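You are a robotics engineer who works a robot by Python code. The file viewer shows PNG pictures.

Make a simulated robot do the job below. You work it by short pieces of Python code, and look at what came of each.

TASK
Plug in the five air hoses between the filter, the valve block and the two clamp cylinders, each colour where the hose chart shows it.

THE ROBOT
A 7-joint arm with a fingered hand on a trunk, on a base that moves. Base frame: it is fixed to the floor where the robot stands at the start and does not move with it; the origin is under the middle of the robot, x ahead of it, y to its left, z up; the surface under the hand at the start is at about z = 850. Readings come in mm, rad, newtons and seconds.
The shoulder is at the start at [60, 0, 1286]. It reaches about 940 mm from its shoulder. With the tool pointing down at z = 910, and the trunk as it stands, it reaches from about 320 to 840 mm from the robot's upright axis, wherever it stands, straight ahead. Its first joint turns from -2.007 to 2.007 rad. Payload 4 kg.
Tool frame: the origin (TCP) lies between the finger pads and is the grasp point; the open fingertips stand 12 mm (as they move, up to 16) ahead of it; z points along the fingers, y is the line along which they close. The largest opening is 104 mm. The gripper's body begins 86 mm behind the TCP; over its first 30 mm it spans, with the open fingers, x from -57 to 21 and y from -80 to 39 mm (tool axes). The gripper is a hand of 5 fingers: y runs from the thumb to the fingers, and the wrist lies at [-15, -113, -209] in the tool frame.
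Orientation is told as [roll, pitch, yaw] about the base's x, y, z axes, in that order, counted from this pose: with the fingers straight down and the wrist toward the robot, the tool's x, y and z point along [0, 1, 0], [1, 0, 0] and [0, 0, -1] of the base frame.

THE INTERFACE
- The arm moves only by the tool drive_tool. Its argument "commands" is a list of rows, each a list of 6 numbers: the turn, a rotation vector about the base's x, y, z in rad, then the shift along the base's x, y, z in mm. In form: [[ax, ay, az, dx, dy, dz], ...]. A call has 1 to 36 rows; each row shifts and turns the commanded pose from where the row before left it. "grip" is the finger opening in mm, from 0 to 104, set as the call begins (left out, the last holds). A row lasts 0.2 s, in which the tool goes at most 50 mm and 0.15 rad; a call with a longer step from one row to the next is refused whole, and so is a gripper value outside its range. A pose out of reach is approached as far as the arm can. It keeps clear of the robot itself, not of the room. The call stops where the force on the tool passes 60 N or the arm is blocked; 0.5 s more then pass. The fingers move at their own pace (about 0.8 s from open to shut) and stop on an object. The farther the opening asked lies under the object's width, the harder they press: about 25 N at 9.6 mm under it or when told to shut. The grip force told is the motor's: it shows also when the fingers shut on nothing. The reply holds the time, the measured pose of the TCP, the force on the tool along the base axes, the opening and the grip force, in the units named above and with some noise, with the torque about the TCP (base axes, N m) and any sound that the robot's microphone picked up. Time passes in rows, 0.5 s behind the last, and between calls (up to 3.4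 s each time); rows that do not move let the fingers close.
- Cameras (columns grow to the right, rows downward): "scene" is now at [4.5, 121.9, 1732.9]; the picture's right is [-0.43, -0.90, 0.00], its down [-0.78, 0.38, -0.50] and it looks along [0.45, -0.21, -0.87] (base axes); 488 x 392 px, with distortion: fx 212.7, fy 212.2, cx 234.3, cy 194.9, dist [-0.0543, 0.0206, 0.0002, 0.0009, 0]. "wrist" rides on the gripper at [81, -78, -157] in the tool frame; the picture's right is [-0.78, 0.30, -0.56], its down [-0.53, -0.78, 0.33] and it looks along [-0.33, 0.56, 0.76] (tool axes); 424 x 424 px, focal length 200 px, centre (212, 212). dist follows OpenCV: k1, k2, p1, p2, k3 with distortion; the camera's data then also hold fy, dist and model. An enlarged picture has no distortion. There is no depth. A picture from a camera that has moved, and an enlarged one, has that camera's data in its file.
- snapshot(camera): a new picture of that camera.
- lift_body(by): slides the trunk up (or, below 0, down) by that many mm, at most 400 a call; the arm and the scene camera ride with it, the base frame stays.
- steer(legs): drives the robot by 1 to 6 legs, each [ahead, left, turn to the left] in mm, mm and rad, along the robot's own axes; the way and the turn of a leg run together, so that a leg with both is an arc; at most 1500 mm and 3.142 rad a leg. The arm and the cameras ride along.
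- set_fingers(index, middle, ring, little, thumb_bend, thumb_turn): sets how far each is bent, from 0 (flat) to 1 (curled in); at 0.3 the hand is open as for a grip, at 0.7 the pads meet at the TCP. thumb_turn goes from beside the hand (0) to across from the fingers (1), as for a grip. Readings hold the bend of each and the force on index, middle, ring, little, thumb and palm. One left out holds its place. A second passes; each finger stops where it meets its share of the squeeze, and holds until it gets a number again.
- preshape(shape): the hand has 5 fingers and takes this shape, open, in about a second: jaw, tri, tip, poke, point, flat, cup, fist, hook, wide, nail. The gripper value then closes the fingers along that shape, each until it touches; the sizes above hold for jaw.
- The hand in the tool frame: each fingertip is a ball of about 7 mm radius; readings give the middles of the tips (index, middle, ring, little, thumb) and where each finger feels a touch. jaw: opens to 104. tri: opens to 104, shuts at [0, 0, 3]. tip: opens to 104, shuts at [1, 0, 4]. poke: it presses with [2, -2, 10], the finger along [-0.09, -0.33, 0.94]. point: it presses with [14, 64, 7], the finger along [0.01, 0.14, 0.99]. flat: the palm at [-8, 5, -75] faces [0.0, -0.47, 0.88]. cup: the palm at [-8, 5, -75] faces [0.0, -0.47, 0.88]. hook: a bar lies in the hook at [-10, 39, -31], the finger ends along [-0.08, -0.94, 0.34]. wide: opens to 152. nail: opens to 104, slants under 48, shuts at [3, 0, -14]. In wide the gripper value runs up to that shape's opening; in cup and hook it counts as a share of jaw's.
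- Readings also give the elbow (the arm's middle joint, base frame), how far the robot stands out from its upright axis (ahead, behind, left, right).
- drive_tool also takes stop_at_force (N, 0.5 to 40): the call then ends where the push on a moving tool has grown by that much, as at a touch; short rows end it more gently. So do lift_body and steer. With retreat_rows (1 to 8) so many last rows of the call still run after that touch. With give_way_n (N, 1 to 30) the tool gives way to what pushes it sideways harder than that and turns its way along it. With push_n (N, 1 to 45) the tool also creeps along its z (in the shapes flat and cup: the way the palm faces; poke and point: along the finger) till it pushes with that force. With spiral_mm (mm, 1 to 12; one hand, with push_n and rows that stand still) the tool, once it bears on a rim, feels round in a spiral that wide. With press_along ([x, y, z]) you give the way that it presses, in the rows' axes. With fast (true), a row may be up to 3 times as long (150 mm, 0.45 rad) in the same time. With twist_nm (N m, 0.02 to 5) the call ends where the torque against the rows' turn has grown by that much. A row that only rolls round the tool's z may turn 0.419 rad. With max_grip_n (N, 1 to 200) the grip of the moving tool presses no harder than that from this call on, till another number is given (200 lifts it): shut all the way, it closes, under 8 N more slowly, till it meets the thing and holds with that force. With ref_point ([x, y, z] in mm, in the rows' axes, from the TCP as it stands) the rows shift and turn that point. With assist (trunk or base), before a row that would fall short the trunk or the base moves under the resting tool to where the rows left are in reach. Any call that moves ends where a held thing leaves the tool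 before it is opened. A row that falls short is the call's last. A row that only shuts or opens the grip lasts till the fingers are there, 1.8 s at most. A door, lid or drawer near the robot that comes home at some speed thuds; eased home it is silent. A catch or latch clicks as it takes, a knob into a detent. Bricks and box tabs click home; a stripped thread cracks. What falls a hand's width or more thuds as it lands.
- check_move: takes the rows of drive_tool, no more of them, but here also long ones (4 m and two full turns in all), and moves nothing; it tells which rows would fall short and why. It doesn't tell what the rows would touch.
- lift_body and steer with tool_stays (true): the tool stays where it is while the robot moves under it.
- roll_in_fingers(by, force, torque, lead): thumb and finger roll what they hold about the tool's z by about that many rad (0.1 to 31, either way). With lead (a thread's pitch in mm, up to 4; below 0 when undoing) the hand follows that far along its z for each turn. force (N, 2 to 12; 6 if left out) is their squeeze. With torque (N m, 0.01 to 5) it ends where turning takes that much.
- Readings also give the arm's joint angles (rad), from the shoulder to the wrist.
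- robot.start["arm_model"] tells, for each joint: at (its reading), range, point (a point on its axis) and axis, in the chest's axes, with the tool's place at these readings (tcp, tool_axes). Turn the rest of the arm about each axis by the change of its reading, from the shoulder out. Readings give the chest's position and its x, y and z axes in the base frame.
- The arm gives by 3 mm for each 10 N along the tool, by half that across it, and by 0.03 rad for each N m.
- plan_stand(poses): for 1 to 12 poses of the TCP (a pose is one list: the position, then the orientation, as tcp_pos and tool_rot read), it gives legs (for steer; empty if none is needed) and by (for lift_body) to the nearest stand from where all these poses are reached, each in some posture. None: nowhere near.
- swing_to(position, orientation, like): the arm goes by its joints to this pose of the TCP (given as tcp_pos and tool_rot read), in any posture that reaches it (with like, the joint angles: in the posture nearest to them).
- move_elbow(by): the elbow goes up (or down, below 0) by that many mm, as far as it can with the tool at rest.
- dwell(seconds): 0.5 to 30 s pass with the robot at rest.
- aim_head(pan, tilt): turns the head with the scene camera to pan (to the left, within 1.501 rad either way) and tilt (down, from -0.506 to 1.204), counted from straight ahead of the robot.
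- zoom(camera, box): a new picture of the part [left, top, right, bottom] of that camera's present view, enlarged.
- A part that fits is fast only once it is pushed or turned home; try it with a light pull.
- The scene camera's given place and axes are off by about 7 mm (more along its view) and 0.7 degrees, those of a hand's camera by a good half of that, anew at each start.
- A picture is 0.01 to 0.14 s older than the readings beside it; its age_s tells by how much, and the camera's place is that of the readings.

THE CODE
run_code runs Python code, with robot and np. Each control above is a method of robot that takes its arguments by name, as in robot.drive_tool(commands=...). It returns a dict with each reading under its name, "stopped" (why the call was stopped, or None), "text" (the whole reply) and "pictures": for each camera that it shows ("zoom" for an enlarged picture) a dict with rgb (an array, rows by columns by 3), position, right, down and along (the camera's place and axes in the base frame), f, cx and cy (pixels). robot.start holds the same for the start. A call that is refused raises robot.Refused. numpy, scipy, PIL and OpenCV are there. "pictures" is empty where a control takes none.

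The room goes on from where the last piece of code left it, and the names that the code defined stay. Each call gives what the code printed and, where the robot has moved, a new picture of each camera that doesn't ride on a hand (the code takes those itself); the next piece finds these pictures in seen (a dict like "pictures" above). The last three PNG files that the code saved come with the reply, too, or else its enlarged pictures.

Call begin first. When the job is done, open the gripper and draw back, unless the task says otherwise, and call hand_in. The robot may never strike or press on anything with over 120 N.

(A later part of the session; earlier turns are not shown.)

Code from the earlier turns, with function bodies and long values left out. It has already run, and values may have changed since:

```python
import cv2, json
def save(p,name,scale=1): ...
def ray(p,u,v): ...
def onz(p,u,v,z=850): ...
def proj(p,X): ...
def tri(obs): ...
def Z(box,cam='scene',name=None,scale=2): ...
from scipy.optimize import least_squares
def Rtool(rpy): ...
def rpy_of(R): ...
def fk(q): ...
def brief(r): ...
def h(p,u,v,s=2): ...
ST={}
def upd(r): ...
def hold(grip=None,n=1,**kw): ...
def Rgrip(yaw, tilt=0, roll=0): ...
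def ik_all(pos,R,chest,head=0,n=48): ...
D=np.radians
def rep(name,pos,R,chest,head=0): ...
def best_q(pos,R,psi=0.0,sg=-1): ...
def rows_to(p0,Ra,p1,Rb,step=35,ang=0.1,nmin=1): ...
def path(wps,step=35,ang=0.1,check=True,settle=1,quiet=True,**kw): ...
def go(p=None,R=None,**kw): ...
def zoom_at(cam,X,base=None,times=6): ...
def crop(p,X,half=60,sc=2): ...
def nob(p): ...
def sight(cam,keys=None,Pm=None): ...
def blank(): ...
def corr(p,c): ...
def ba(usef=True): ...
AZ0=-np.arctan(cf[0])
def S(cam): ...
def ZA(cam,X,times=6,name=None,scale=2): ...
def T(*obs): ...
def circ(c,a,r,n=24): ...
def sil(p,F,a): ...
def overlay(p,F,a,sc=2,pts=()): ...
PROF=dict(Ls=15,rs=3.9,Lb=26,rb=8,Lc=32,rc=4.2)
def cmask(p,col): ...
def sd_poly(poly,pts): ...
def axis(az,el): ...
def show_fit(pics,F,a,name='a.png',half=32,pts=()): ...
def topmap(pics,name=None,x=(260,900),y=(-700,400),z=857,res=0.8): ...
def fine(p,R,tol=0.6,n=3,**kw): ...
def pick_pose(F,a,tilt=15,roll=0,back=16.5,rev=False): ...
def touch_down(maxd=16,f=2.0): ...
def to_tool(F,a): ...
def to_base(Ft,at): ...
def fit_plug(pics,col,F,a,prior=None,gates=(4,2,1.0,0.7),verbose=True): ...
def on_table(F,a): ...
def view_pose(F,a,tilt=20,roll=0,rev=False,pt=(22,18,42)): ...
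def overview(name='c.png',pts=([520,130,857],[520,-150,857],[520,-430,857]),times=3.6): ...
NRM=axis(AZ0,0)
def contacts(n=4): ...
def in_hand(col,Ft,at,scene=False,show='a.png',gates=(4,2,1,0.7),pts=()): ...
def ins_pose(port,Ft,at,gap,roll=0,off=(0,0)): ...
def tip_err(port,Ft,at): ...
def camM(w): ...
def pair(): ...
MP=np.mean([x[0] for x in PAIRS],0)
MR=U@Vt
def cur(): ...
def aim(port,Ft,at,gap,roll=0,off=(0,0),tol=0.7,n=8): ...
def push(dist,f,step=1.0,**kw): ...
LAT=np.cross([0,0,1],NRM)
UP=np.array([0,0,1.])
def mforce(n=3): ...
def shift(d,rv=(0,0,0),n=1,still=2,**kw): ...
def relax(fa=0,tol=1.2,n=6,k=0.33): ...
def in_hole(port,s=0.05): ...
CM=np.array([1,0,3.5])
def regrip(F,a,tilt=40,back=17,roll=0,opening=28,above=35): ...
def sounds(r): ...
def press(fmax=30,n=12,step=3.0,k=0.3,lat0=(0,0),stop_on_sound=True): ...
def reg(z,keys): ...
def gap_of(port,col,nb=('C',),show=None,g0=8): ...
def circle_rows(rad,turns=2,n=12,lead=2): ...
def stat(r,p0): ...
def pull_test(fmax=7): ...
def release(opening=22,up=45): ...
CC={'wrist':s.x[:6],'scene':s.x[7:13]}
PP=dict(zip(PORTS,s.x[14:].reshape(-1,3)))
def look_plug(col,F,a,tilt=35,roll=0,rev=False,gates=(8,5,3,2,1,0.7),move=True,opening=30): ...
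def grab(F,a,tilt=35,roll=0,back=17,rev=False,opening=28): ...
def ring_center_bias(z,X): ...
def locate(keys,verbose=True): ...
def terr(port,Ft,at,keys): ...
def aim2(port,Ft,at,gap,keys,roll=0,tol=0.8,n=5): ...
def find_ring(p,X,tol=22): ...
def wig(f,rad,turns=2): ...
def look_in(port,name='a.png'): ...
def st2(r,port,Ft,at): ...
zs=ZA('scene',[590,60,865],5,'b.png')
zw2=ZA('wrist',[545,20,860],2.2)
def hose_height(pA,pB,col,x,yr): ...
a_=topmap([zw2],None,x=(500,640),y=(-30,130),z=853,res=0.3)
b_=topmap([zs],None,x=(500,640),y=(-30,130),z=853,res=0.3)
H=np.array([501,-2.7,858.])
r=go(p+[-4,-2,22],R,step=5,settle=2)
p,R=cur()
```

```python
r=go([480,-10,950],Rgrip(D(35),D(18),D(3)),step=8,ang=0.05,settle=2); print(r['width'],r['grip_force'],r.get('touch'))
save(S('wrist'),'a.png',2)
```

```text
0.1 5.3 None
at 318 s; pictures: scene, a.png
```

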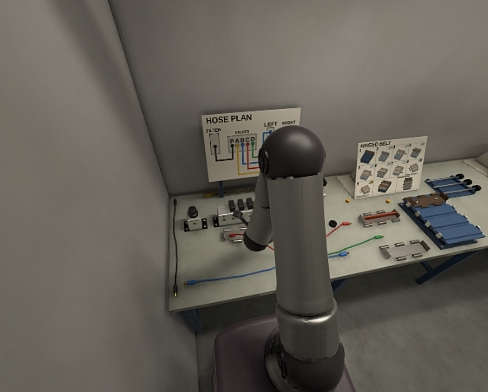

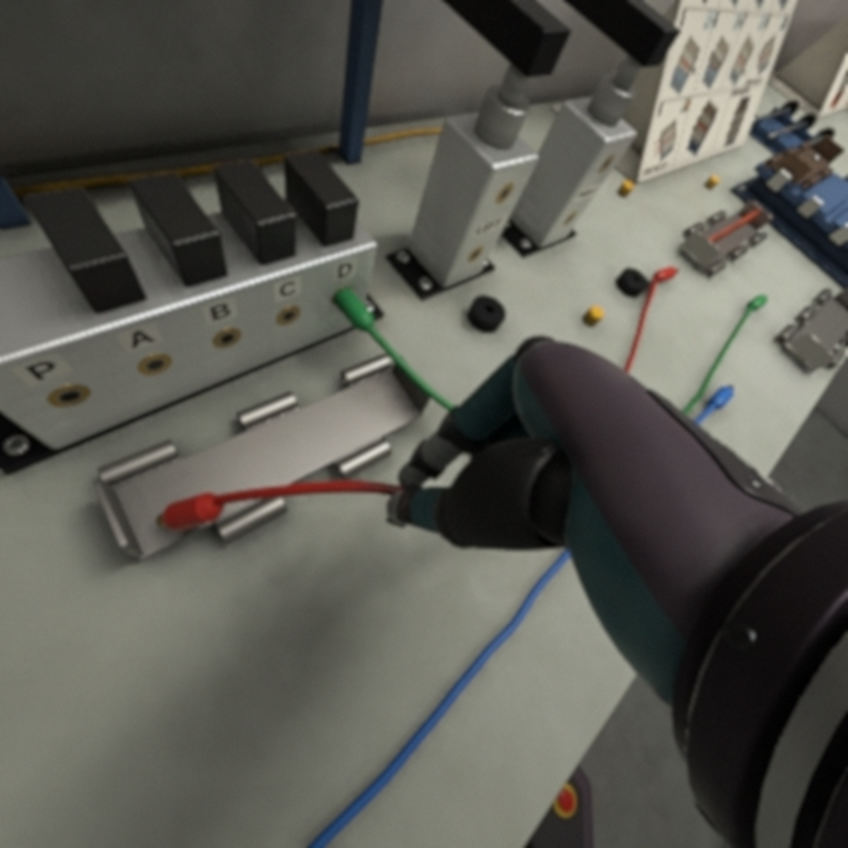

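```python
r=path([([470,-5,965],Rgrip(D(45),D(18),D(3))),([445,45,965],Rgrip(D(75),D(18),D(3)))],step=10,ang=0.05,settle=3)
save(S('wrist'),'a.png',2)
r=path([([445,40,915],Rgrip(D(78),D(15),D(3))),([442,25,880],Rgrip(D(78),D(10),D(3))),([442,22,868],Rgrip(D(78),D(10),D(3)))],step=8,ang=0.05,settle=2); brief(r)
save(S('wrist'),'b.png',2)
```

```text
t:327.5 | stopped:None | tcp_pos:[443.2, 23.1, 870.9] | tool_rot:[0.17, 0.052, -0.212] | force:[0.2, -0.9, -0.8] | ft_torque:[-0.02, 0.01, -0.02] | width:0.1 | grip_force:5.8 | finger forces:[0.1, 0.1, 0.0, 0.0, 0.0, 0.0] | joint angles:[0.148, 0.946, 0.129, 2.238, 0.051, -0.654, 0.119] | elbow:[341.2, -40.3, 1428.3] | robot x, y, heading:[2.8, 0.3, 0.002] | chest position:[2.9, 0.3, 1223.7]
  >> mean force: [0.2, 0.35, -0.36]
  >> joints allow a turn about the tool's z of: [0.698, -5.934]
at 328 s; pictures: scene, a.png, b.png
```

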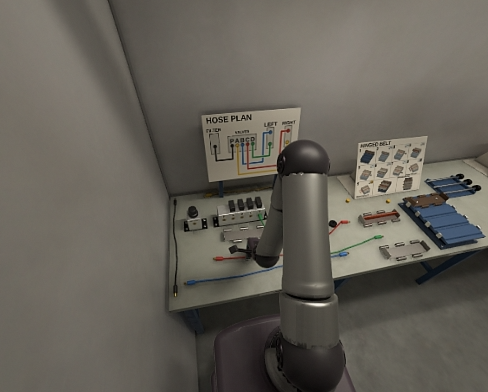

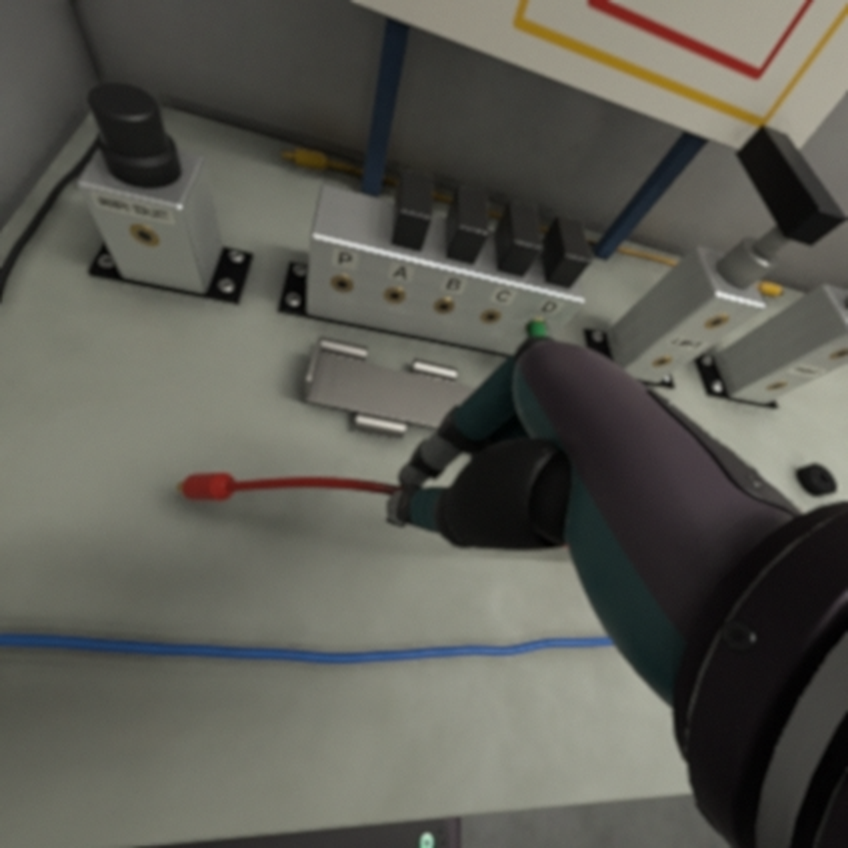

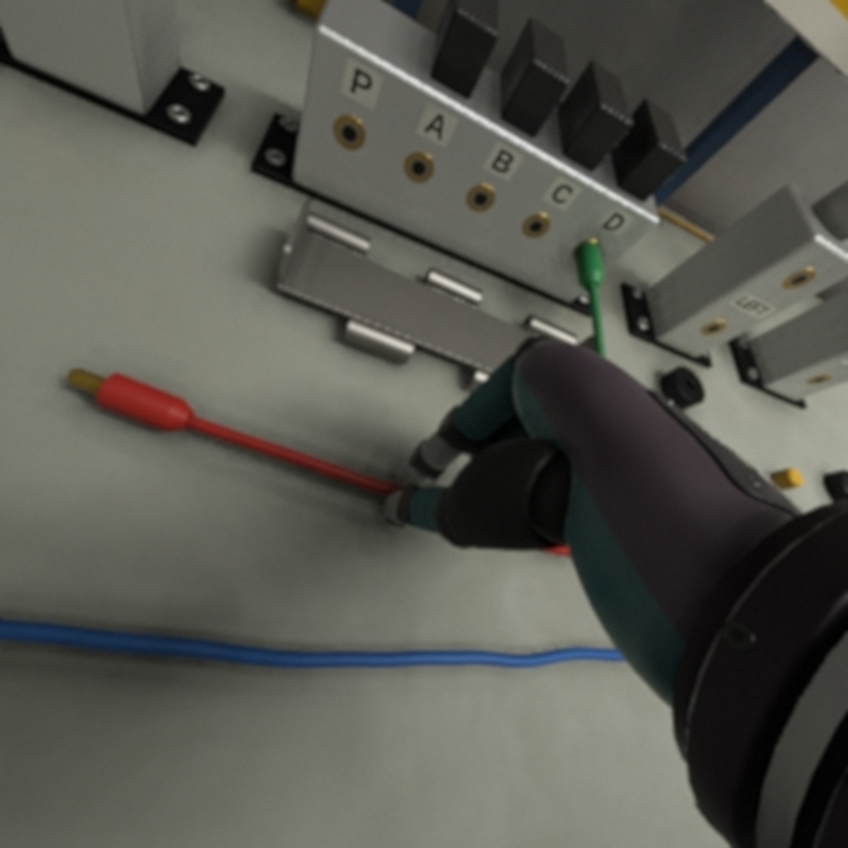

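```python
r=hold(24,4); p,R=cur(); go(p+[0,0,50],R,step=10)
w=S('wrist'); 
def find_blob(p,col,near,rad=60):
    m=cmask(p,col); dt=cv2.distanceTransform(m,cv2.DIST_L2,5); ys,xs=np.nonzero(dt>0.8*dt.max())
    return onz(p,xs.mean(),ys.mean(),858.5)
z=ZA('wrist',[465,140,858],2.5); C=find_blob(z,'red',None); print(C)
Fr,ar=look_plug('red',C+axis(D(78),0)*14,axis(D(78),0.03),tilt=20)
r=upd(robot.preshape(shape='nail')); r=hold(26,4); print(r['fingertips'],r['width'])
```

```text
[455.52 142.68 858.5 ]
off by 4.8 0.002
t:331.8 | stopped:None | tcp_pos:[431.2, 120.7, 926.0] | tool_rot:[0.349, 0.0, -0.211] | force:[0.5, -0.2, 0.4] | ft_torque:[0.01, -0.02, 0.01] | width:29.6 | grip_force:0.2 | finger forces:[0.0, 0.1, 0.1, 0.0, 0.0, 0.0] | joint angles:[0.042, 0.831, 0.284, 2.349, 0.169, -0.752, 0.234] | elbow:[317.5, -8.1, 1458.4] | robot x, y, heading:[2.8, 0.3, 0.002] | chest position:[1.9, 1.5, 1224.7]
  >> joints allow a turn about the tool's z of: [5.76, -6.109]
fit F [456.8 156.1 859.3] az 80.8 el 2.6 n [367] rms [0.24]
[[1.6, 20.3, -13.9], [-9.0, -4.3, -47.0], [-25.1, -7.3, -56.0], [-36.6, -8.7, -62.1], [2.1, -21.2, -15.7]] 25.7
at 336 s; pictures: scene, a.png
```

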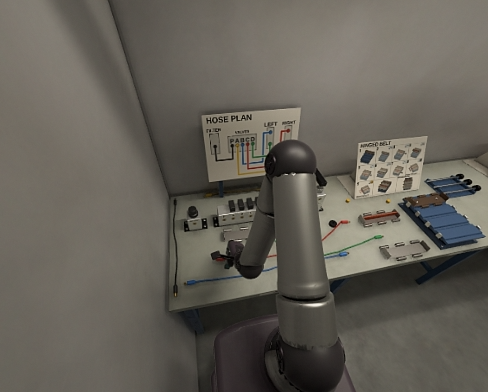

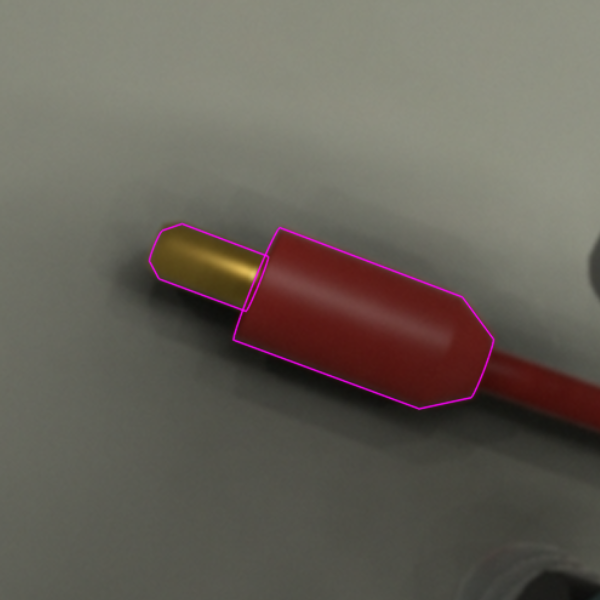

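```python
CMN=np.array([2.5,0,-14.5])
def grab_nail(F,a,tilt=15,roll=0,back=16,rev=False,opening=28,g0=6):
    az=np.arctan2(a[1],a[0]); R=Rgrip(az+(np.pi if rev else 0),D(tilt),D(roll))
    G=F-a*back; G[2]=859; p=G-R@CMN
    go(p+[0,0,28],R,grip=opening); fine(p+[0,0,10],R,tol=1.0)
    r=upd(robot.drive_tool(commands=[[0,0,0,0,0,-1.5]]*11,stop_at_force=3.0)); print('touch z',r['tcp_pos'],'mid z',(cur()[0]+R@CMN)[2],r.get('touch'),bool(r['stopped']))
    r=hold(0,5,max_grip_n=g0,push_n=3,press_along=[0,0,-1]); print('closed',r['tcp_pos'],r['width'],r['grip_force'],r.get('touch'),r['fingertips'][0],r['fingertips'][4])
    p,R=cur(); r=go(p+[0,0,14],R,step=4,settle=2); print('lifted',r['width'],r['grip_force'],r.get('touch'),r['stopped'])
    t=D(tilt); at=np.array([np.cos(t),0,np.sin(t)])*(-1 if rev else 1); return CMN+at*back,at
Ft,at=grab_nail(Fr,ar)
Ft,at=in_hand('red',Ft,at)
r=hold(0,6,max_grip_n=200); print(r['width'],r['grip_force'],r.get('touch'),r['stopped'])
Ft,at=in_hand('red',Ft,at,show='b.png')
ZA('scene',cur()[0]+[0,0,15],6,'c.png')
```

```text
touch z [455.1, 140.3, 843.9] mid z 858.1487705928347 None True
closed [454.7, 140.8, 842.4] 10.8 6.4 [[2.3, 8.9, -12.9], None, None, None, [1.8, -9.3, -14.2]] [3.0, 12.6, -14.0] [3.5, -14.8, -14.5]
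lifted 10.5 5.9 [[3.0, 7.1, -13.9], None, None, None, [3.3, -9.4, -15.1]] None
fit F [455.5 154.8 871.8] az 77.1 el -0.9 n [460] rms [0.24]
tool F [ 19.32   0.43 -11.49] tip [32.77  1.32 -7.69] pitch 15.8 yaw 3.6 grip back 16.5 axis-mid [ 0.37  0.31 -1.37] contacts [[3.4, 7.1, -13.9], [2.8, -8.9, -15.3]]
8.9 25.4 [[2.8, 7.4, -13.3], None, None, None, [2.2, -8.7, -14.7]] None
fit F [454.3 154.5 870.9] az 81.0 el -2.5 n [459] rms [0.24]
tool F [ 18.52  -0.76 -10.85] tip [31.87 -0.83 -6.65] pitch 17.4 yaw -0.3 grip back 16.4 axis-mid [ 0.39  0.31 -1.24] contacts [[2.9, 7.1, -13.8], [2.1, -9.1, -15.2]]
at 348 s; pictures: scene, a.png, b.png, c.png
```

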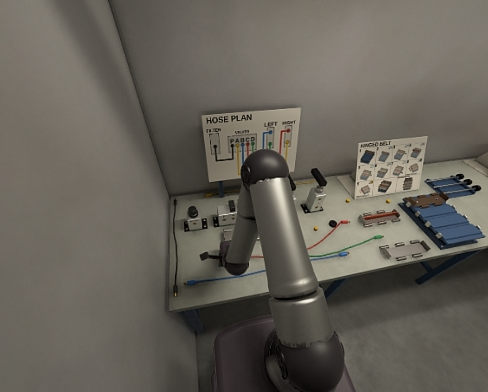

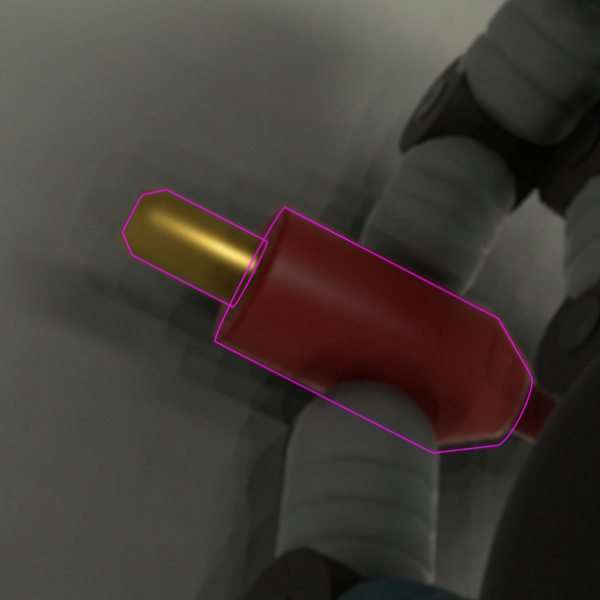

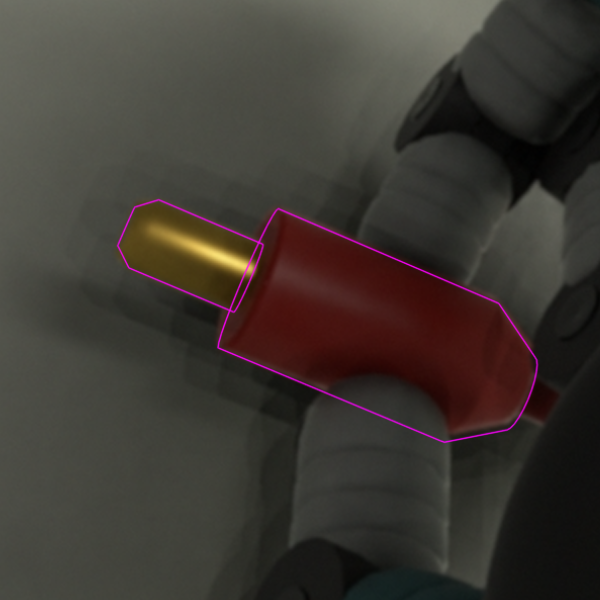

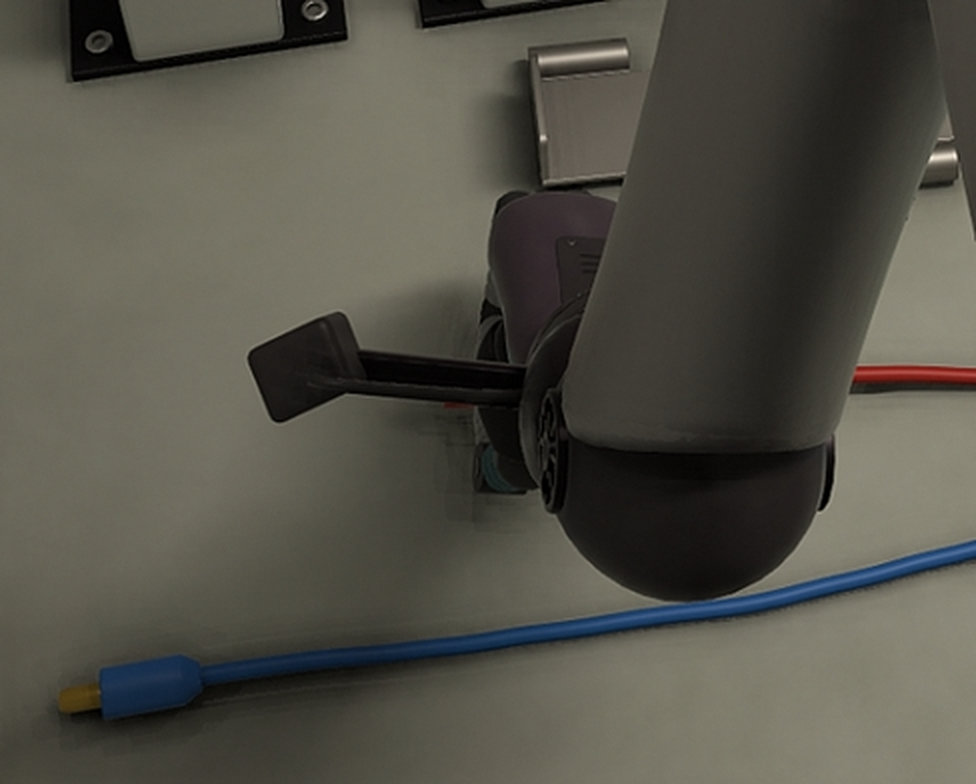

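```python
r=path([([470,130,915],Rgrip(D(65),D(17))),([520,70,925],Rgrip(D(28),D(17))),([560,-22,905],Rgrip(AZ0,D(17),D(-8)))],step=20,ang=0.08,settle=2); brief(r)
Ft,at=in_hand('red',Ft,at)
aim2('C',Ft,at,40,['C','B','A','P'],roll=-8,n=2)
save(S('wrist'),'b.png',2)
```

```text
t:352.7 | stopped:None | tcp_pos:[562.7, -20.4, 905.9] | tool_rot:[0.295, -0.144, -1.527] | force:[0.8, 0.3, 0.5] | ft_torque:[0.03, -0.02, -0.03] | width:8.7 | grip_force:24.6 | finger forces:[23.1, 0.0, 0.0, 0.1, 23.4, 0.1] | joint angles:[-0.187, 1.026, 0.103, 1.721, 1.756, -0.939, -0.11] | elbow:[353.9, 54.8, 1407.1] | robot x, y, heading:[2.8, 0.3, 0.002] | chest position:[2.3, 0.8, 1225.4]
  >> mean force: [0.19, -0.17, -0.66]
  >> touch: [[2.8, 7.0, -14.3], -, -, -, [1.8, -9.4, -15.4]]
  >> joints allow a turn about the tool's z of: [4.363, -6.283]
fit F [577.9 -17.7 922.1] az -1.0 el 0.5 n [404] rms [0.34]
tool F [ 19.32   0.29 -11.51] tip [32.68  1.24 -7.43] pitch 17.0 yaw 3.9 grip back 15.9 axis-mid [ 0.52  0.34 -1.79] contacts [[4.2, 7.0, -14.0], [3.0, -9.2, -14.7]]
located ['C', 'B', 'A'] [ 0.53 -0.74  0.45] [-0.4 -0.1  0.1] res 0.11
  err [ 1.29  0.08 -0.05]
at 355 s; pictures: scene, a.png, b.png
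```

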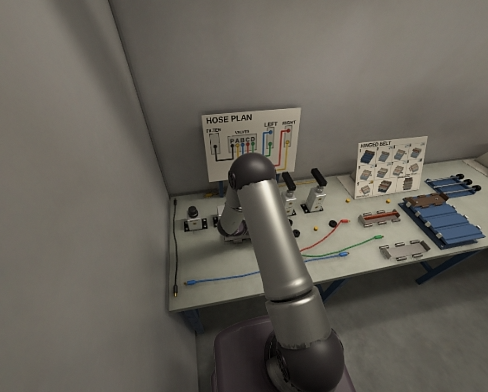

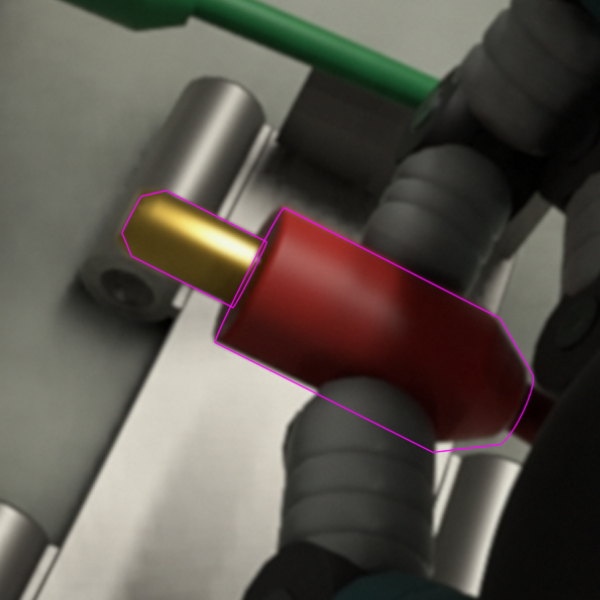

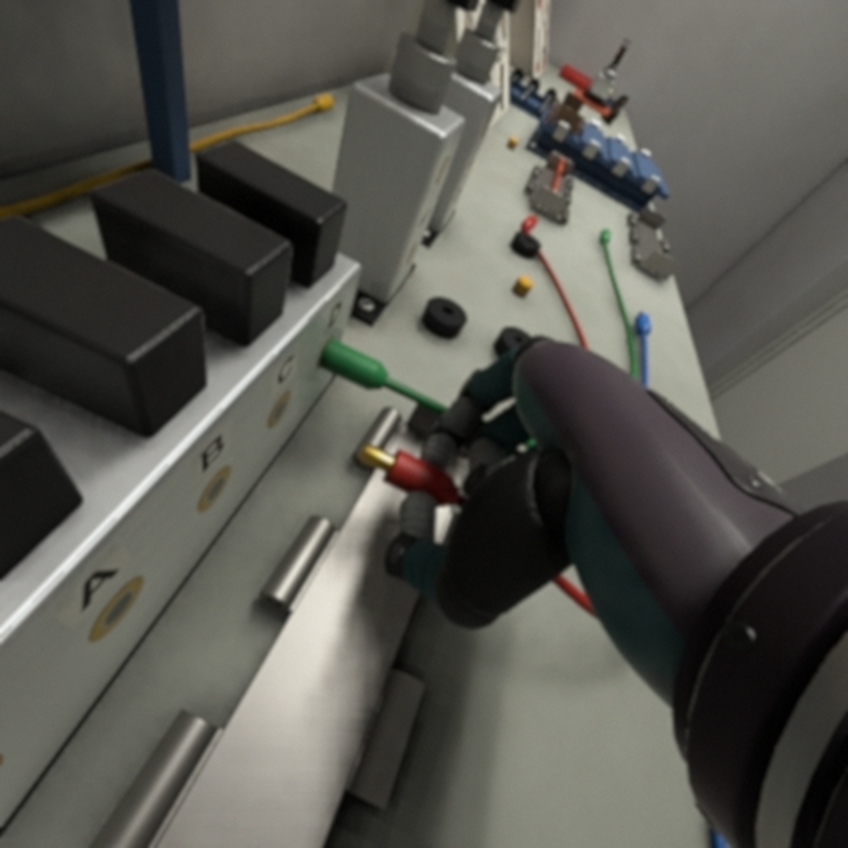

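```python
r=push(20,3,step=3); 
Ft,at=in_hand('red',Ft,at,pts=[PP['C']])
e=aim2('C',Ft,at,14,['C','B','A','P'],roll=-8,n=3)
save(ZA('wrist',PP['C']-NRM*15,4),'b.png',2)
r=push(20,3.5,step=1.5); st2(r,'C',Ft,at); look_in('C','c.png')
```

```text
push 20 free [-0.7, 0.0, -0.1] [0.0, 0.04, -0.02] w 8.2 25.1 [[2.8, 6.7, -13.7], None, None, None, [2.8, -9.3, -16.2]] []
fit F [598.5 -26.4 899.1] az 4.4 el 3.9 n [415] rms [0.37]
tool F [ 19.44  -0.11 -12.36] tip [33.08  0.34 -9.27] pitch 12.8 yaw 1.8 grip back 16.6 axis-mid [ 0.29  0.3  -1.34] contacts [[3.1, 7.1, -13.8], [2.9, -9.0, -15.6]]
no rings
  err [-1.52  0.33  1.42]
no rings
  err [-1.12 -1.29 -0.45]
no rings
  err [ 1.94 -0.61 -0.23]
push 20 stop [-1.5, 0.2, 0.4] [0.02, -0.01, -0.04] w 8.1 24.8 [[2.9, 7.2, -13.9], None, None, None, [1.8, -8.7, -15.9]] []
F -1.5 0.3 0.4 T [0.02, -0.01, -0.04] tip [0.07 0.1  1.13] g 24.8 [2.9, 7.2, -13.9] [1.8, -8.7, -15.9] ["stopped in row 13: the force on the tool changed by as much as was asked; the commanded pose now lies on the row's line, as far along as the tool got"]
at 363 s; pictures: scene, a.png, b.png, c.png
```

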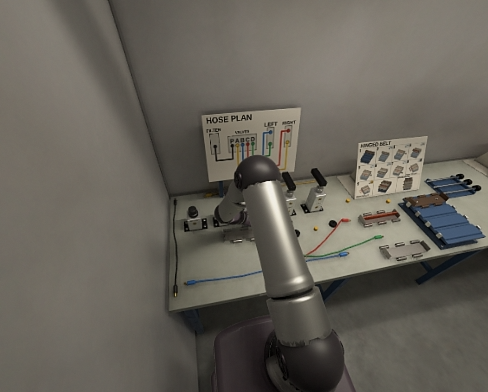

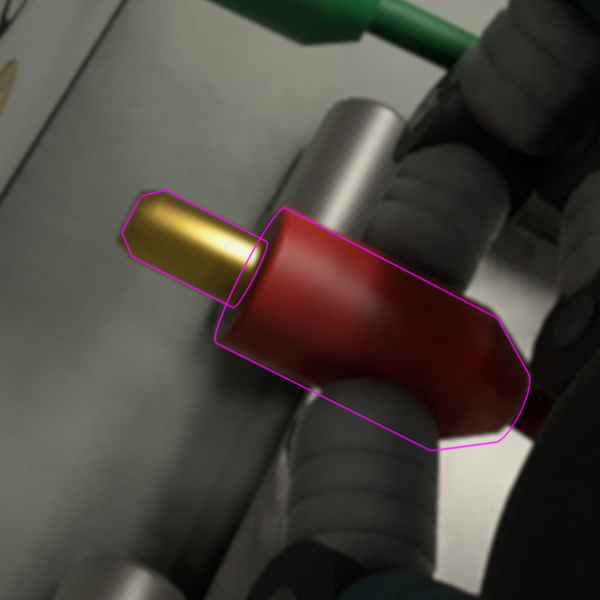

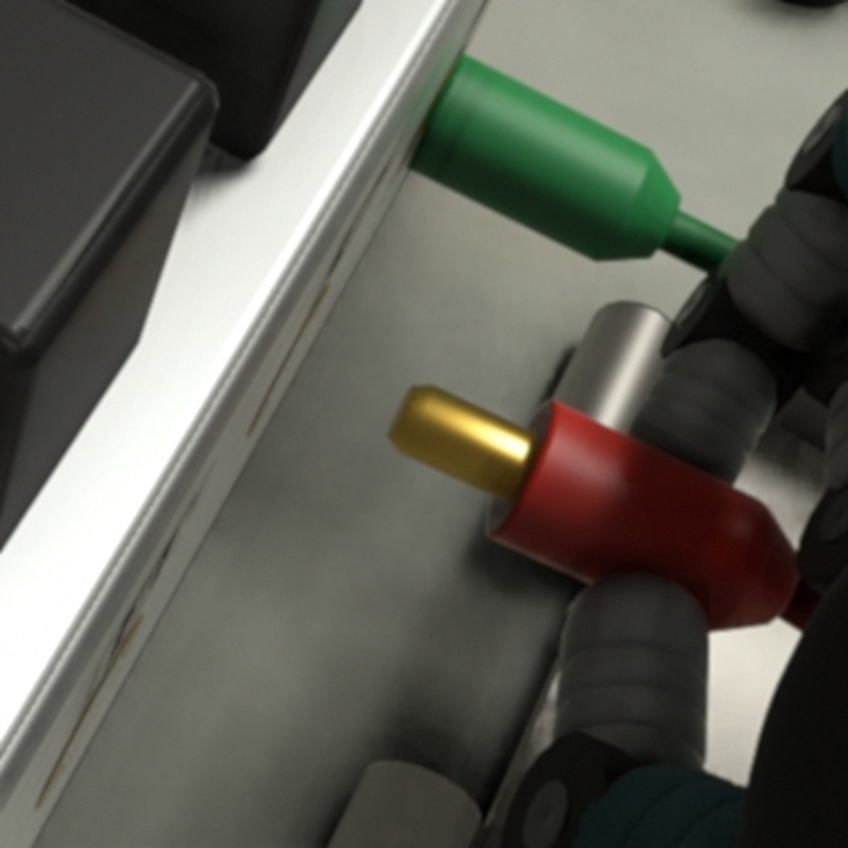

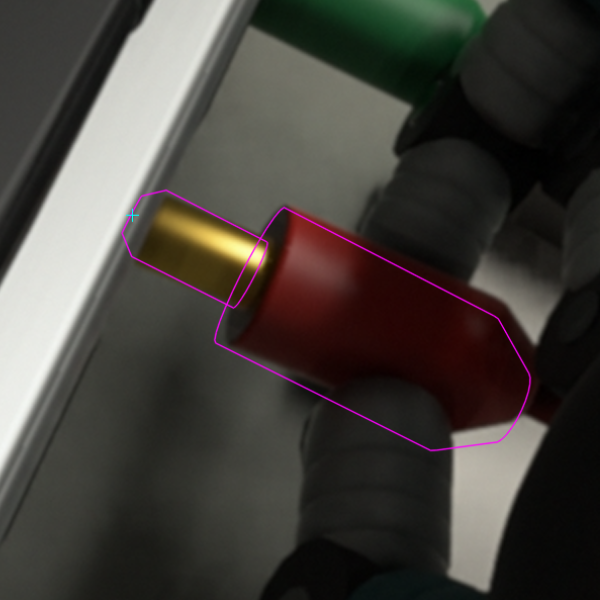

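```python
r=wig(4,2.0,1); st2(r,'C',Ft,at); look_in('C')
```

```text
F -4.3 -0.7 -1.1 T [0.01, -0.12, 0.03] tip [ 0.7   1.95 -0.19] g 25.1 [2.8, 6.9, -13.9] [2.0, -7.7, -15.5] []
at 367 s; pictures: scene, a.png
```

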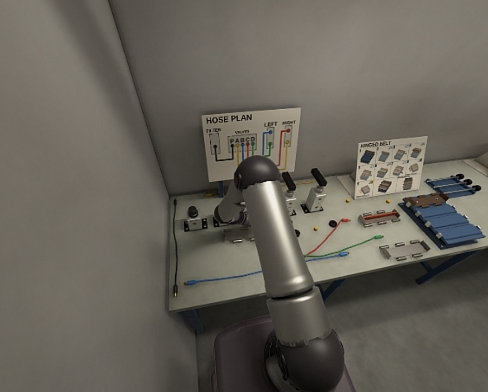

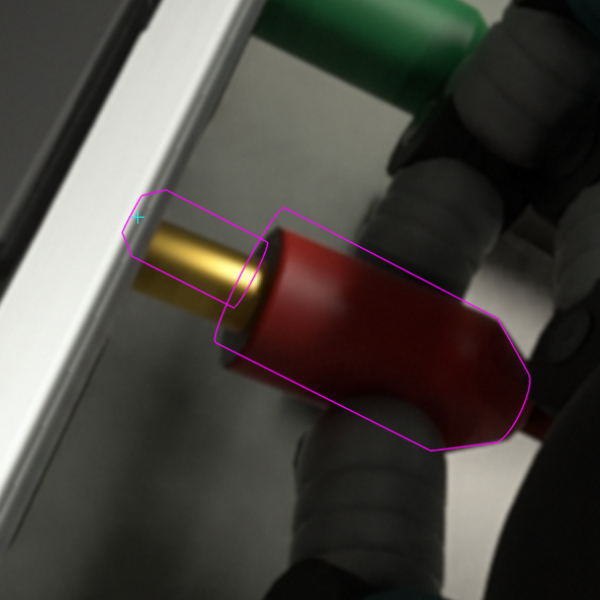

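```python
r=shift(-NRM*14,n=3,still=3); print(r['mean force'],r['ft_torque'])
Ft,at=in_hand('red',Ft,at,pts=[PP['C']])
F,a=to_base(Ft,at); z=ZA('wrist',F-a*4,6); save(z,'b.png',2)
save(S('wrist'),'c.png',2)
```

```text
[0.36, 0.65, -0.39] [0.02, 0.02, 0.03]
fit F [602.9 -23.9 901.9] az 3.3 el -0.4 n [376] rms [0.34]
tool F [ 19.44  -0.57 -12.72] tip [33.06 -0.34 -9.52] pitch 13.2 yaw 0.9 grip back 16.5 axis-mid [ 0.33  0.3  -1.43] contacts [[3.0, 6.9, -13.8], [3.1, -9.1, -16.3]]
at 369 s; pictures: scene, a.png, b.png, c.png
```

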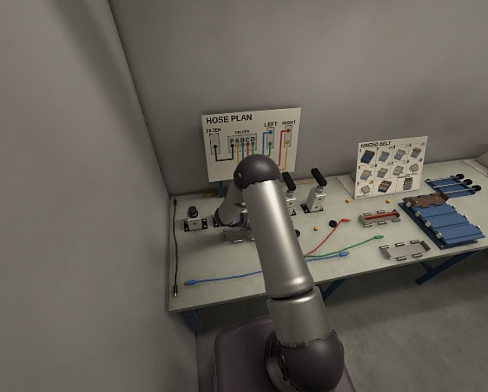

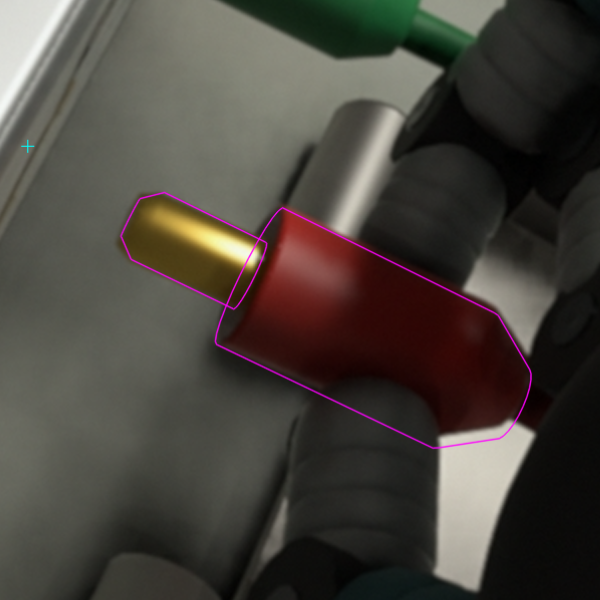

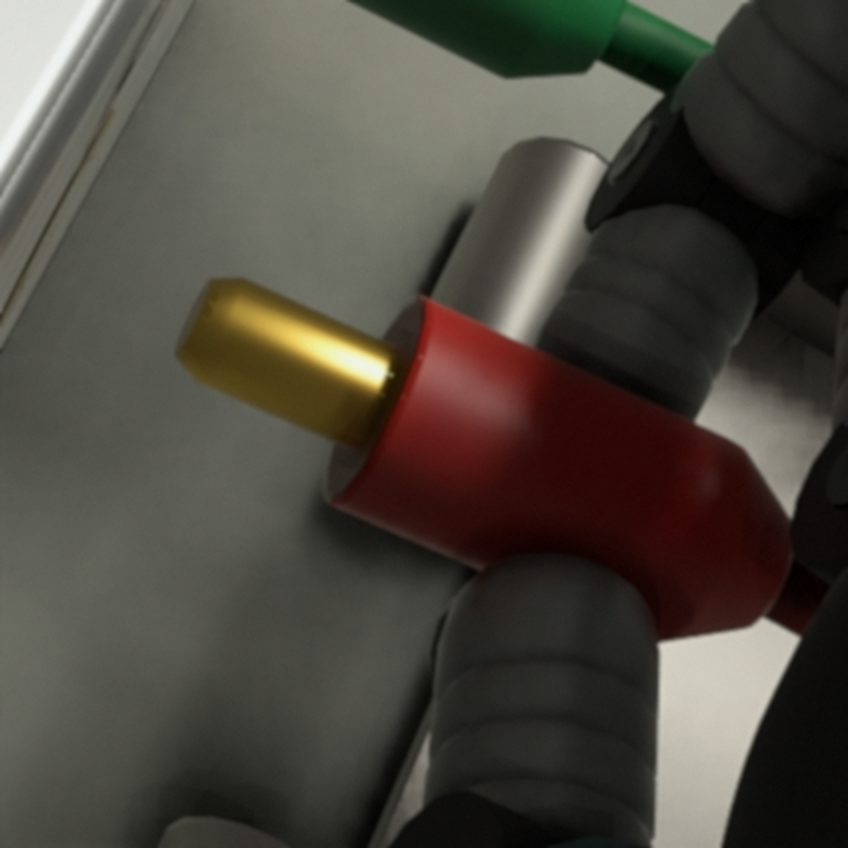

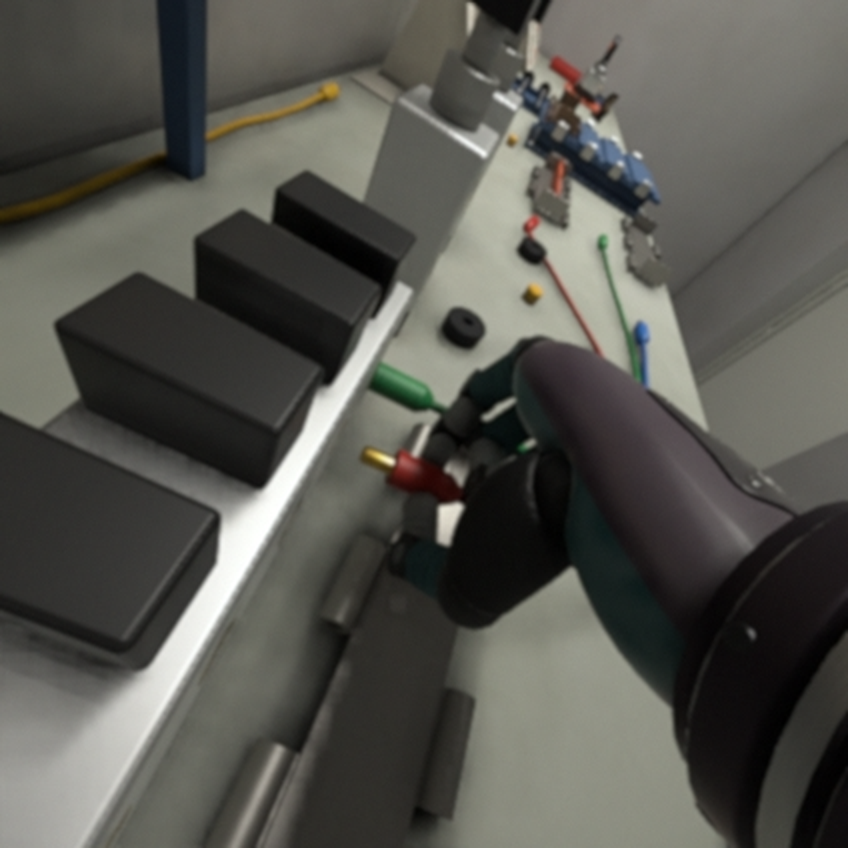

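```python
def rims(p,F,a):
    return [cv2.convexHull(np.array([proj(p,X) for X in circ(F,a,r_,32)],np.float32))[:,0] for r_ in (PROF['rs'],PROF['rb']-0.1)]
def projN(p,X):
    X=np.asarray(X)-p['position']; z=X@p['along']; return np.c_[p['cx']+p['f']*(X@p['right'])/z,p['cy']+p.get('fy',p['f'])*(X@p['down'])/z]
TT=np.linspace(0,2*np.pi,32,endpoint=False)
def circN(c,a,r):
    b=np.cross(a,[0.01,0.02,1.]); b/=np.linalg.norm(b); cc=np.cross(a,b); return c+r*(np.cos(TT)[:,None]*b+np.sin(TT)[:,None]*cc)
def hull(p,X): return cv2.convexHull(projN(p,X).astype(np.float32))[:,0].astype(float)
def sil4(p,F,a):
    P=PROF
    stem=hull(p,np.vstack([circN(F,a,P['rs']),circN(F+a*(P['Ls']-2),a,P['rs']),circN(F+a*P['Ls'],a,P['rs']-1.3)]))
    body=hull(p,np.vstack([circN(F,a,P['rb']),circN(F-a*P['Lb'],a,P['rb']),circN(F-a*P['Lc'],a,P['rc'])]))
    face=hull(p,circN(F,a,P['rb']))
    return stem,body,face
def sil(p,F,a): return list(sil4(p,np.array(F,float),a/np.linalg.norm(a)))
def contour_pts(m):
    m=cv2.morphologyEx(m,cv2.MORPH_CLOSE,np.ones((3,3),np.uint8))
    m2=cv2.resize(m*255,None,fx=2,fy=2,interpolation=cv2.INTER_LINEAR)>127
    cs,_=cv2.findContours(m2.astype(np.uint8),cv2.RETR_EXTERNAL,cv2.CHAIN_APPROX_NONE)
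    cs=[c[:,0] for c in cs if len(c)>20]
    return (np.vstack(cs)[::2]+0.5)/2-0.5 if cs else np.zeros((0,2))
def fit_plug(pics,col,F,a,prior=None,gates=(4,2,1.0,0.7),verbose=True):
    cont=[]
    for p in pics:
        if col=='yellow': cont.append((p,'both',contour_pts(cmask(p,'brass')))); continue
        mb=cmask(p,'brass')&(1-cmask(p,col) if col=='red' else 1); cont.append((p,'stem',contour_pts(mb.astype(np.uint8))))
        if col!='none': cont.append((p,'body',contour_pts(cmask(p,col))))
    x=np.r_[F,np.arctan2(a[1],a[0]),np.arcsin(a[2]/np.linalg.norm(a))]; x0=x.copy()
    def dist(x,p,kind,pts):
        if not len(pts): return np.zeros(0)
        a=axis(x[3],x[4]); st,bo,fa=sil4(p,x[:3],a); sc=((x[:3]-p['position'])@p['along'])/p['f']
        vis=(p['position']-x[:3])@a>0
        if kind=='both': d=np.minimum(sd_poly(st,pts),sd_poly(bo,pts))
        elif kind=='stem':
            d=sd_poly(st,pts)
            if not vis: d=np.maximum(d,-sd_poly(bo,pts))
        else:
            d=sd_poly(bo,pts)
            if vis:
                d2=-sd_poly(fa,pts); near=(pts-fa.mean(0))@(bo.mean(0)-fa.mean(0))>0; d=np.where(near&(np.abs(d2)<np.abs(d)),d2,d)
        return (d+0.25)*sc
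    for g in gates:
        sel=[(p,k,c[np.abs(dist(x,p,k,c))<g]) for p,k,c in cont if len(c)]
        c0=max(0.2,g/4)
        def rob(r): return np.sign(r)*c0*np.sqrt(np.log1p((r/c0)**2))
        def res(x):
            o=[rob(dist(x,p,k,c))/0.3*0.3 for p,k,c in sel]
            o.append((x-x0)/np.array([6,6,6,.25,.25]))
            if prior: o.append(np.atleast_1d(prior(x[:3],axis(x[3],x[4]))))
            return np.concatenate(o)
        x=least_squares(res,x,x_scale=[1,1,1,.05,.05],max_nfev=25,jac=lambda x:np.array([(res(x+d)-res(x-d))/(2*np.abs(d).sum()) for d in np.diag([.05,.05,.05,.003,.003])]).T).x
    if verbose: print('fit F',np.round(x[:3],1),'az %.1f el %.1f'%tuple(np.degrees(x[3:])),'n',[len(c) for p,k,c in sel],'rms',[round(float(np.sqrt((dist(x,p,k,c)**2).mean())),2) for p,k,c in sel if len(c)])
    return x[:3],axis(x[3],x[4])
def in_hand(col,Ft,at,scene=False,show='a.png',gates=(4,2,1,0.7),pts=()):
    c2=contacts(3); ft=np.array(ST['fingertips']); mid=c2.mean(0) if c2 is not None else (ft[0]+ft[4])/2+[0,0,0.5]
    p,R=cur(); F,a=to_base(Ft,at)
    pics=[ZA('wrist',F-a*6,5)]
    if scene:
        z=ZA('scene',F-a*6,6)
        if z: pics.append(z)
    def pr(F,a):
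        f=R.T@(F-p); b=R.T@a; c=f+b*((mid-f)@b); e=c-mid
        return [e[1]/0.25,e[0]/1.0,e[2]/1.0,b[1]/0.06]
    F,a=fit_plug(pics,col,F,a,prior=pr,gates=gates,verbose=True)
    Ft,at=to_tool(F,a); c=Ft+at*((mid-Ft)@at)
    print('tool F',Ft,'tip',Ft+14*at,'pitch %.1f yaw %.1f'%(np.degrees(np.arctan2(at[2],at[0])),np.degrees(np.arcsin(at[1]))),'grip back %.1f'%((Ft-mid)@at),'axis-mid',c-mid,'contacts',None if c2 is None else c2.round(1).tolist())
    if show: show_fit(pics,F,a,show,pts=pts,half=28)
    return Ft,at
Ft,at=in_hand('red',Ft,at,pts=[PP['C']])
Ft,at=in_hand('red',Ft,at,pts=[PP['C']])
```

```text
fit F [602.9 -24.1 901.8] az 3.8 el -0.9 n [275, 404] rms [0.22, 0.38]
tool F [ 19.33  -0.42 -12.56] tip [32.93 -0.34 -9.24] pitch 13.7 yaw 0.3 grip back 16.5 axis-mid [ 0.37  0.31 -1.53] contacts [[2.9, 7.4, -14.2], [3.0, -9.1, -15.7]]
fit F [602.8 -24.3 901.6] az 4.0 el -1.5 n [279, 416] rms [0.21, 0.37]
tool F [ 19.21  -0.26 -12.37] tip [32.78 -0.25 -8.94] pitch 14.2 yaw 0.0 grip back 16.5 axis-mid [ 0.31  0.25 -1.23] contacts [[3.0, 7.4, -14.0], [2.8, -8.5, -16.4]]
at 371 s; pictures: scene, a.png
```

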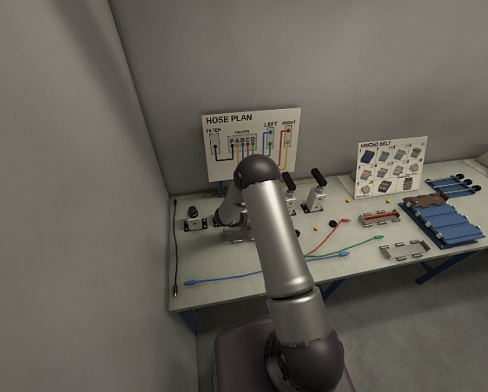

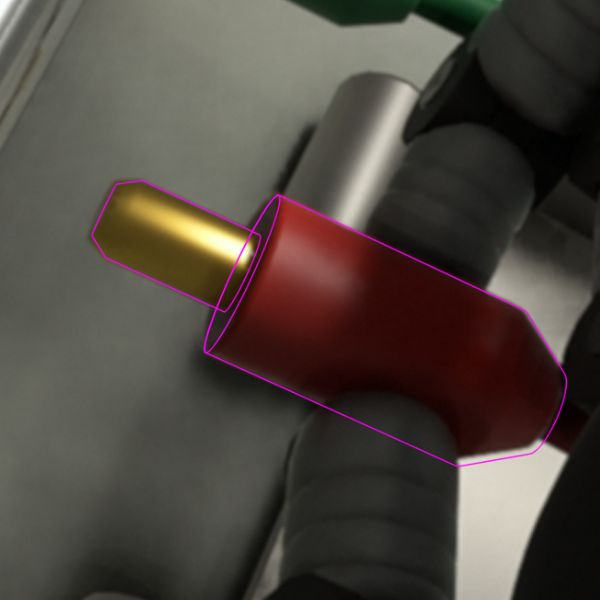

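```python
def tweak(Ft,at,dang,back=16.5):
    # turn the plug about its grip point toward the hand camera by dang degrees
    G=Ft-at*back; cam=MP+MR@CC['wrist'][3:6]; v=cam-Ft; v-=at*(v@at); v/=np.linalg.norm(v)
    a=at*np.cos(D(dang))+v*np.sin(D(dang)); return G+a*back,a
def gerr(port,Ft,at,back=16.5):
    p,R=cur(); d=p+R@(Ft-at*back)-PP[port]; return np.array([d@NRM,d@LAT,d[2]])
def aim3(port,Ft,at,gap,dl=np.zeros(3),tol=0.8,n=6):
    for i in range(n):
        e=tip_err(port,Ft,at)+[dl@NRM,dl@LAT,dl[2]]-[-gap,0,0]
        if np.hypot(e[1],e[2])<tol and abs(e[0])<1.6: break
        d=-(NRM*e[0]+LAT*e[1]+UP*e[2]); shift(d*(0.8 if i else 1),n=int(np.ceil(np.linalg.norm(d)/5)))
    print('aim3',i,e)
Ft2,at2=tweak(Ft,at,6); print(Ft2+14*at2,np.degrees(np.arctan2(at2[2],at2[0])))
dl=np.array([0.5,-0.3,0.2])
aim3('C',Ft2,at2,4,dl)
r=push(12,3.0,step=1.0); st2(r,'C',Ft2,at2); print(gerr('C',Ft,at)); look_in('C')
```

```text
[ 33.32  -1.67 -11.75] 8.81030728075895
aim3 2 [ 0.51 -0.41 -0.17]
push 12 stop [-0.2, 0.6, 0.0] [-0.03, 0.03, 0.02] w 8.0 25.3 [[4.7, 5.9, -15.4], None, None, None, [4.0, -8.8, -16.9]] []
F -0.2 0.6 0.0 T [-0.03, 0.03, 0.02] tip [-0.48  0.39  0.62] g 25.3 [4.7, 5.9, -15.4] [4.0, -8.8, -16.9] ["stopped in row 7: the force on the tool changed by as much as was asked; the commanded pose now lies on the row's line, as far along as the tool got"]
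[-30.79  -2.32  -1.31]
at 375 s; pictures: scene, a.png
```

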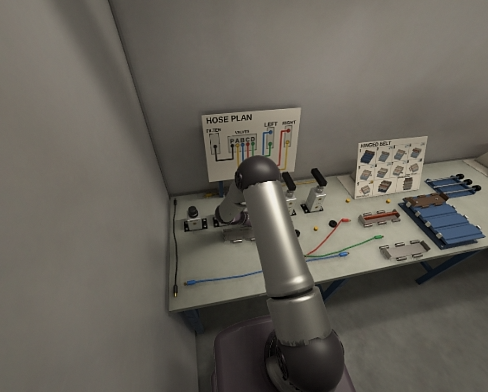

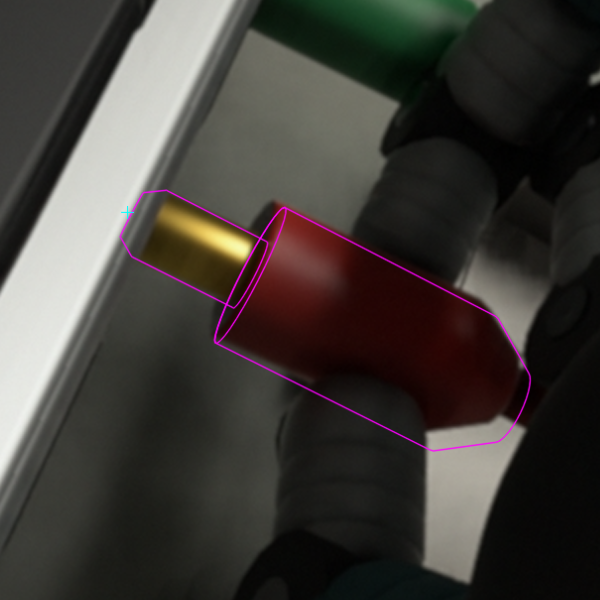

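```python
r=push(7,6.0,step=1.0); st2(r,'C',Ft2,at2); print(gerr('C',Ft,at),mforce()); look_in('C')
```

```text
push 7 stop [-0.6, 1.1, -0.8] [-0.06, 0.0, 0.02] w 8.4 24.9 [[3.8, 6.2, -14.8], None, None, None, [4.0, -9.4, -16.3]] []
F -0.6 1.1 -0.8 T [-0.06, 0.0, 0.02] tip [ 2.42  0.49 -0.01] g 24.9 [3.8, 6.2, -14.8] [4.0, -9.4, -16.3] ["stopped in row 7: the force on the tool changed by as much as was asked; the commanded pose now lies on the row's line, as far along as the tool got"]
[-27.9   -2.21  -1.87] [-0.42  1.02 -0.99]
at 378 s; pictures: scene, a.png
```

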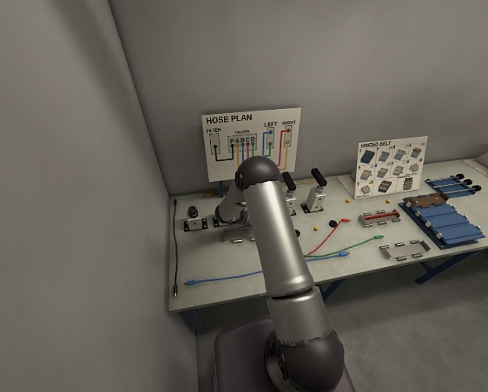

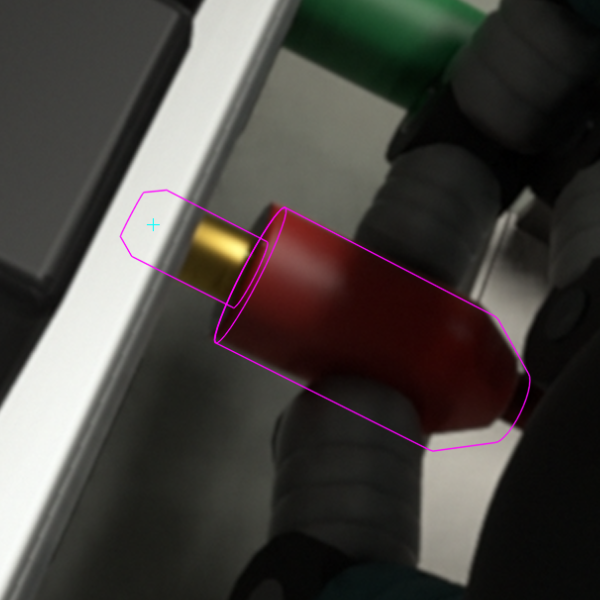

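```python
def centre(port,Ft,at,dl=np.zeros(3),back=16.5,n=3,tol=0.8):
    for i in range(n):
        e=gerr(port,Ft,at,back)+[0,dl@LAT,dl[2]]
        if np.hypot(e[1],e[2])<tol: break
        shift(-0.9*(LAT*e[1]+UP*e[2]))
    print('centred',gerr(port,Ft,at,back),mforce())
shift(NRM*2)
centre('C',Ft,at,dl)
r=wig(10,2.0); st2(r,'C',Ft,at); look_in('C')
```

```text
centred [-26.72  -1.53  -1.22] [-3.52 -2.8  -1.12]
F -10.0 -1.4 -0.6 T [0.0, -0.16, -0.05] tip [ 8.09  0.68 -1.16] g 25.2 [3.0, 7.3, -14.2] [1.8, -9.0, -15.8] []
at 388 s; pictures: scene, a.png
```

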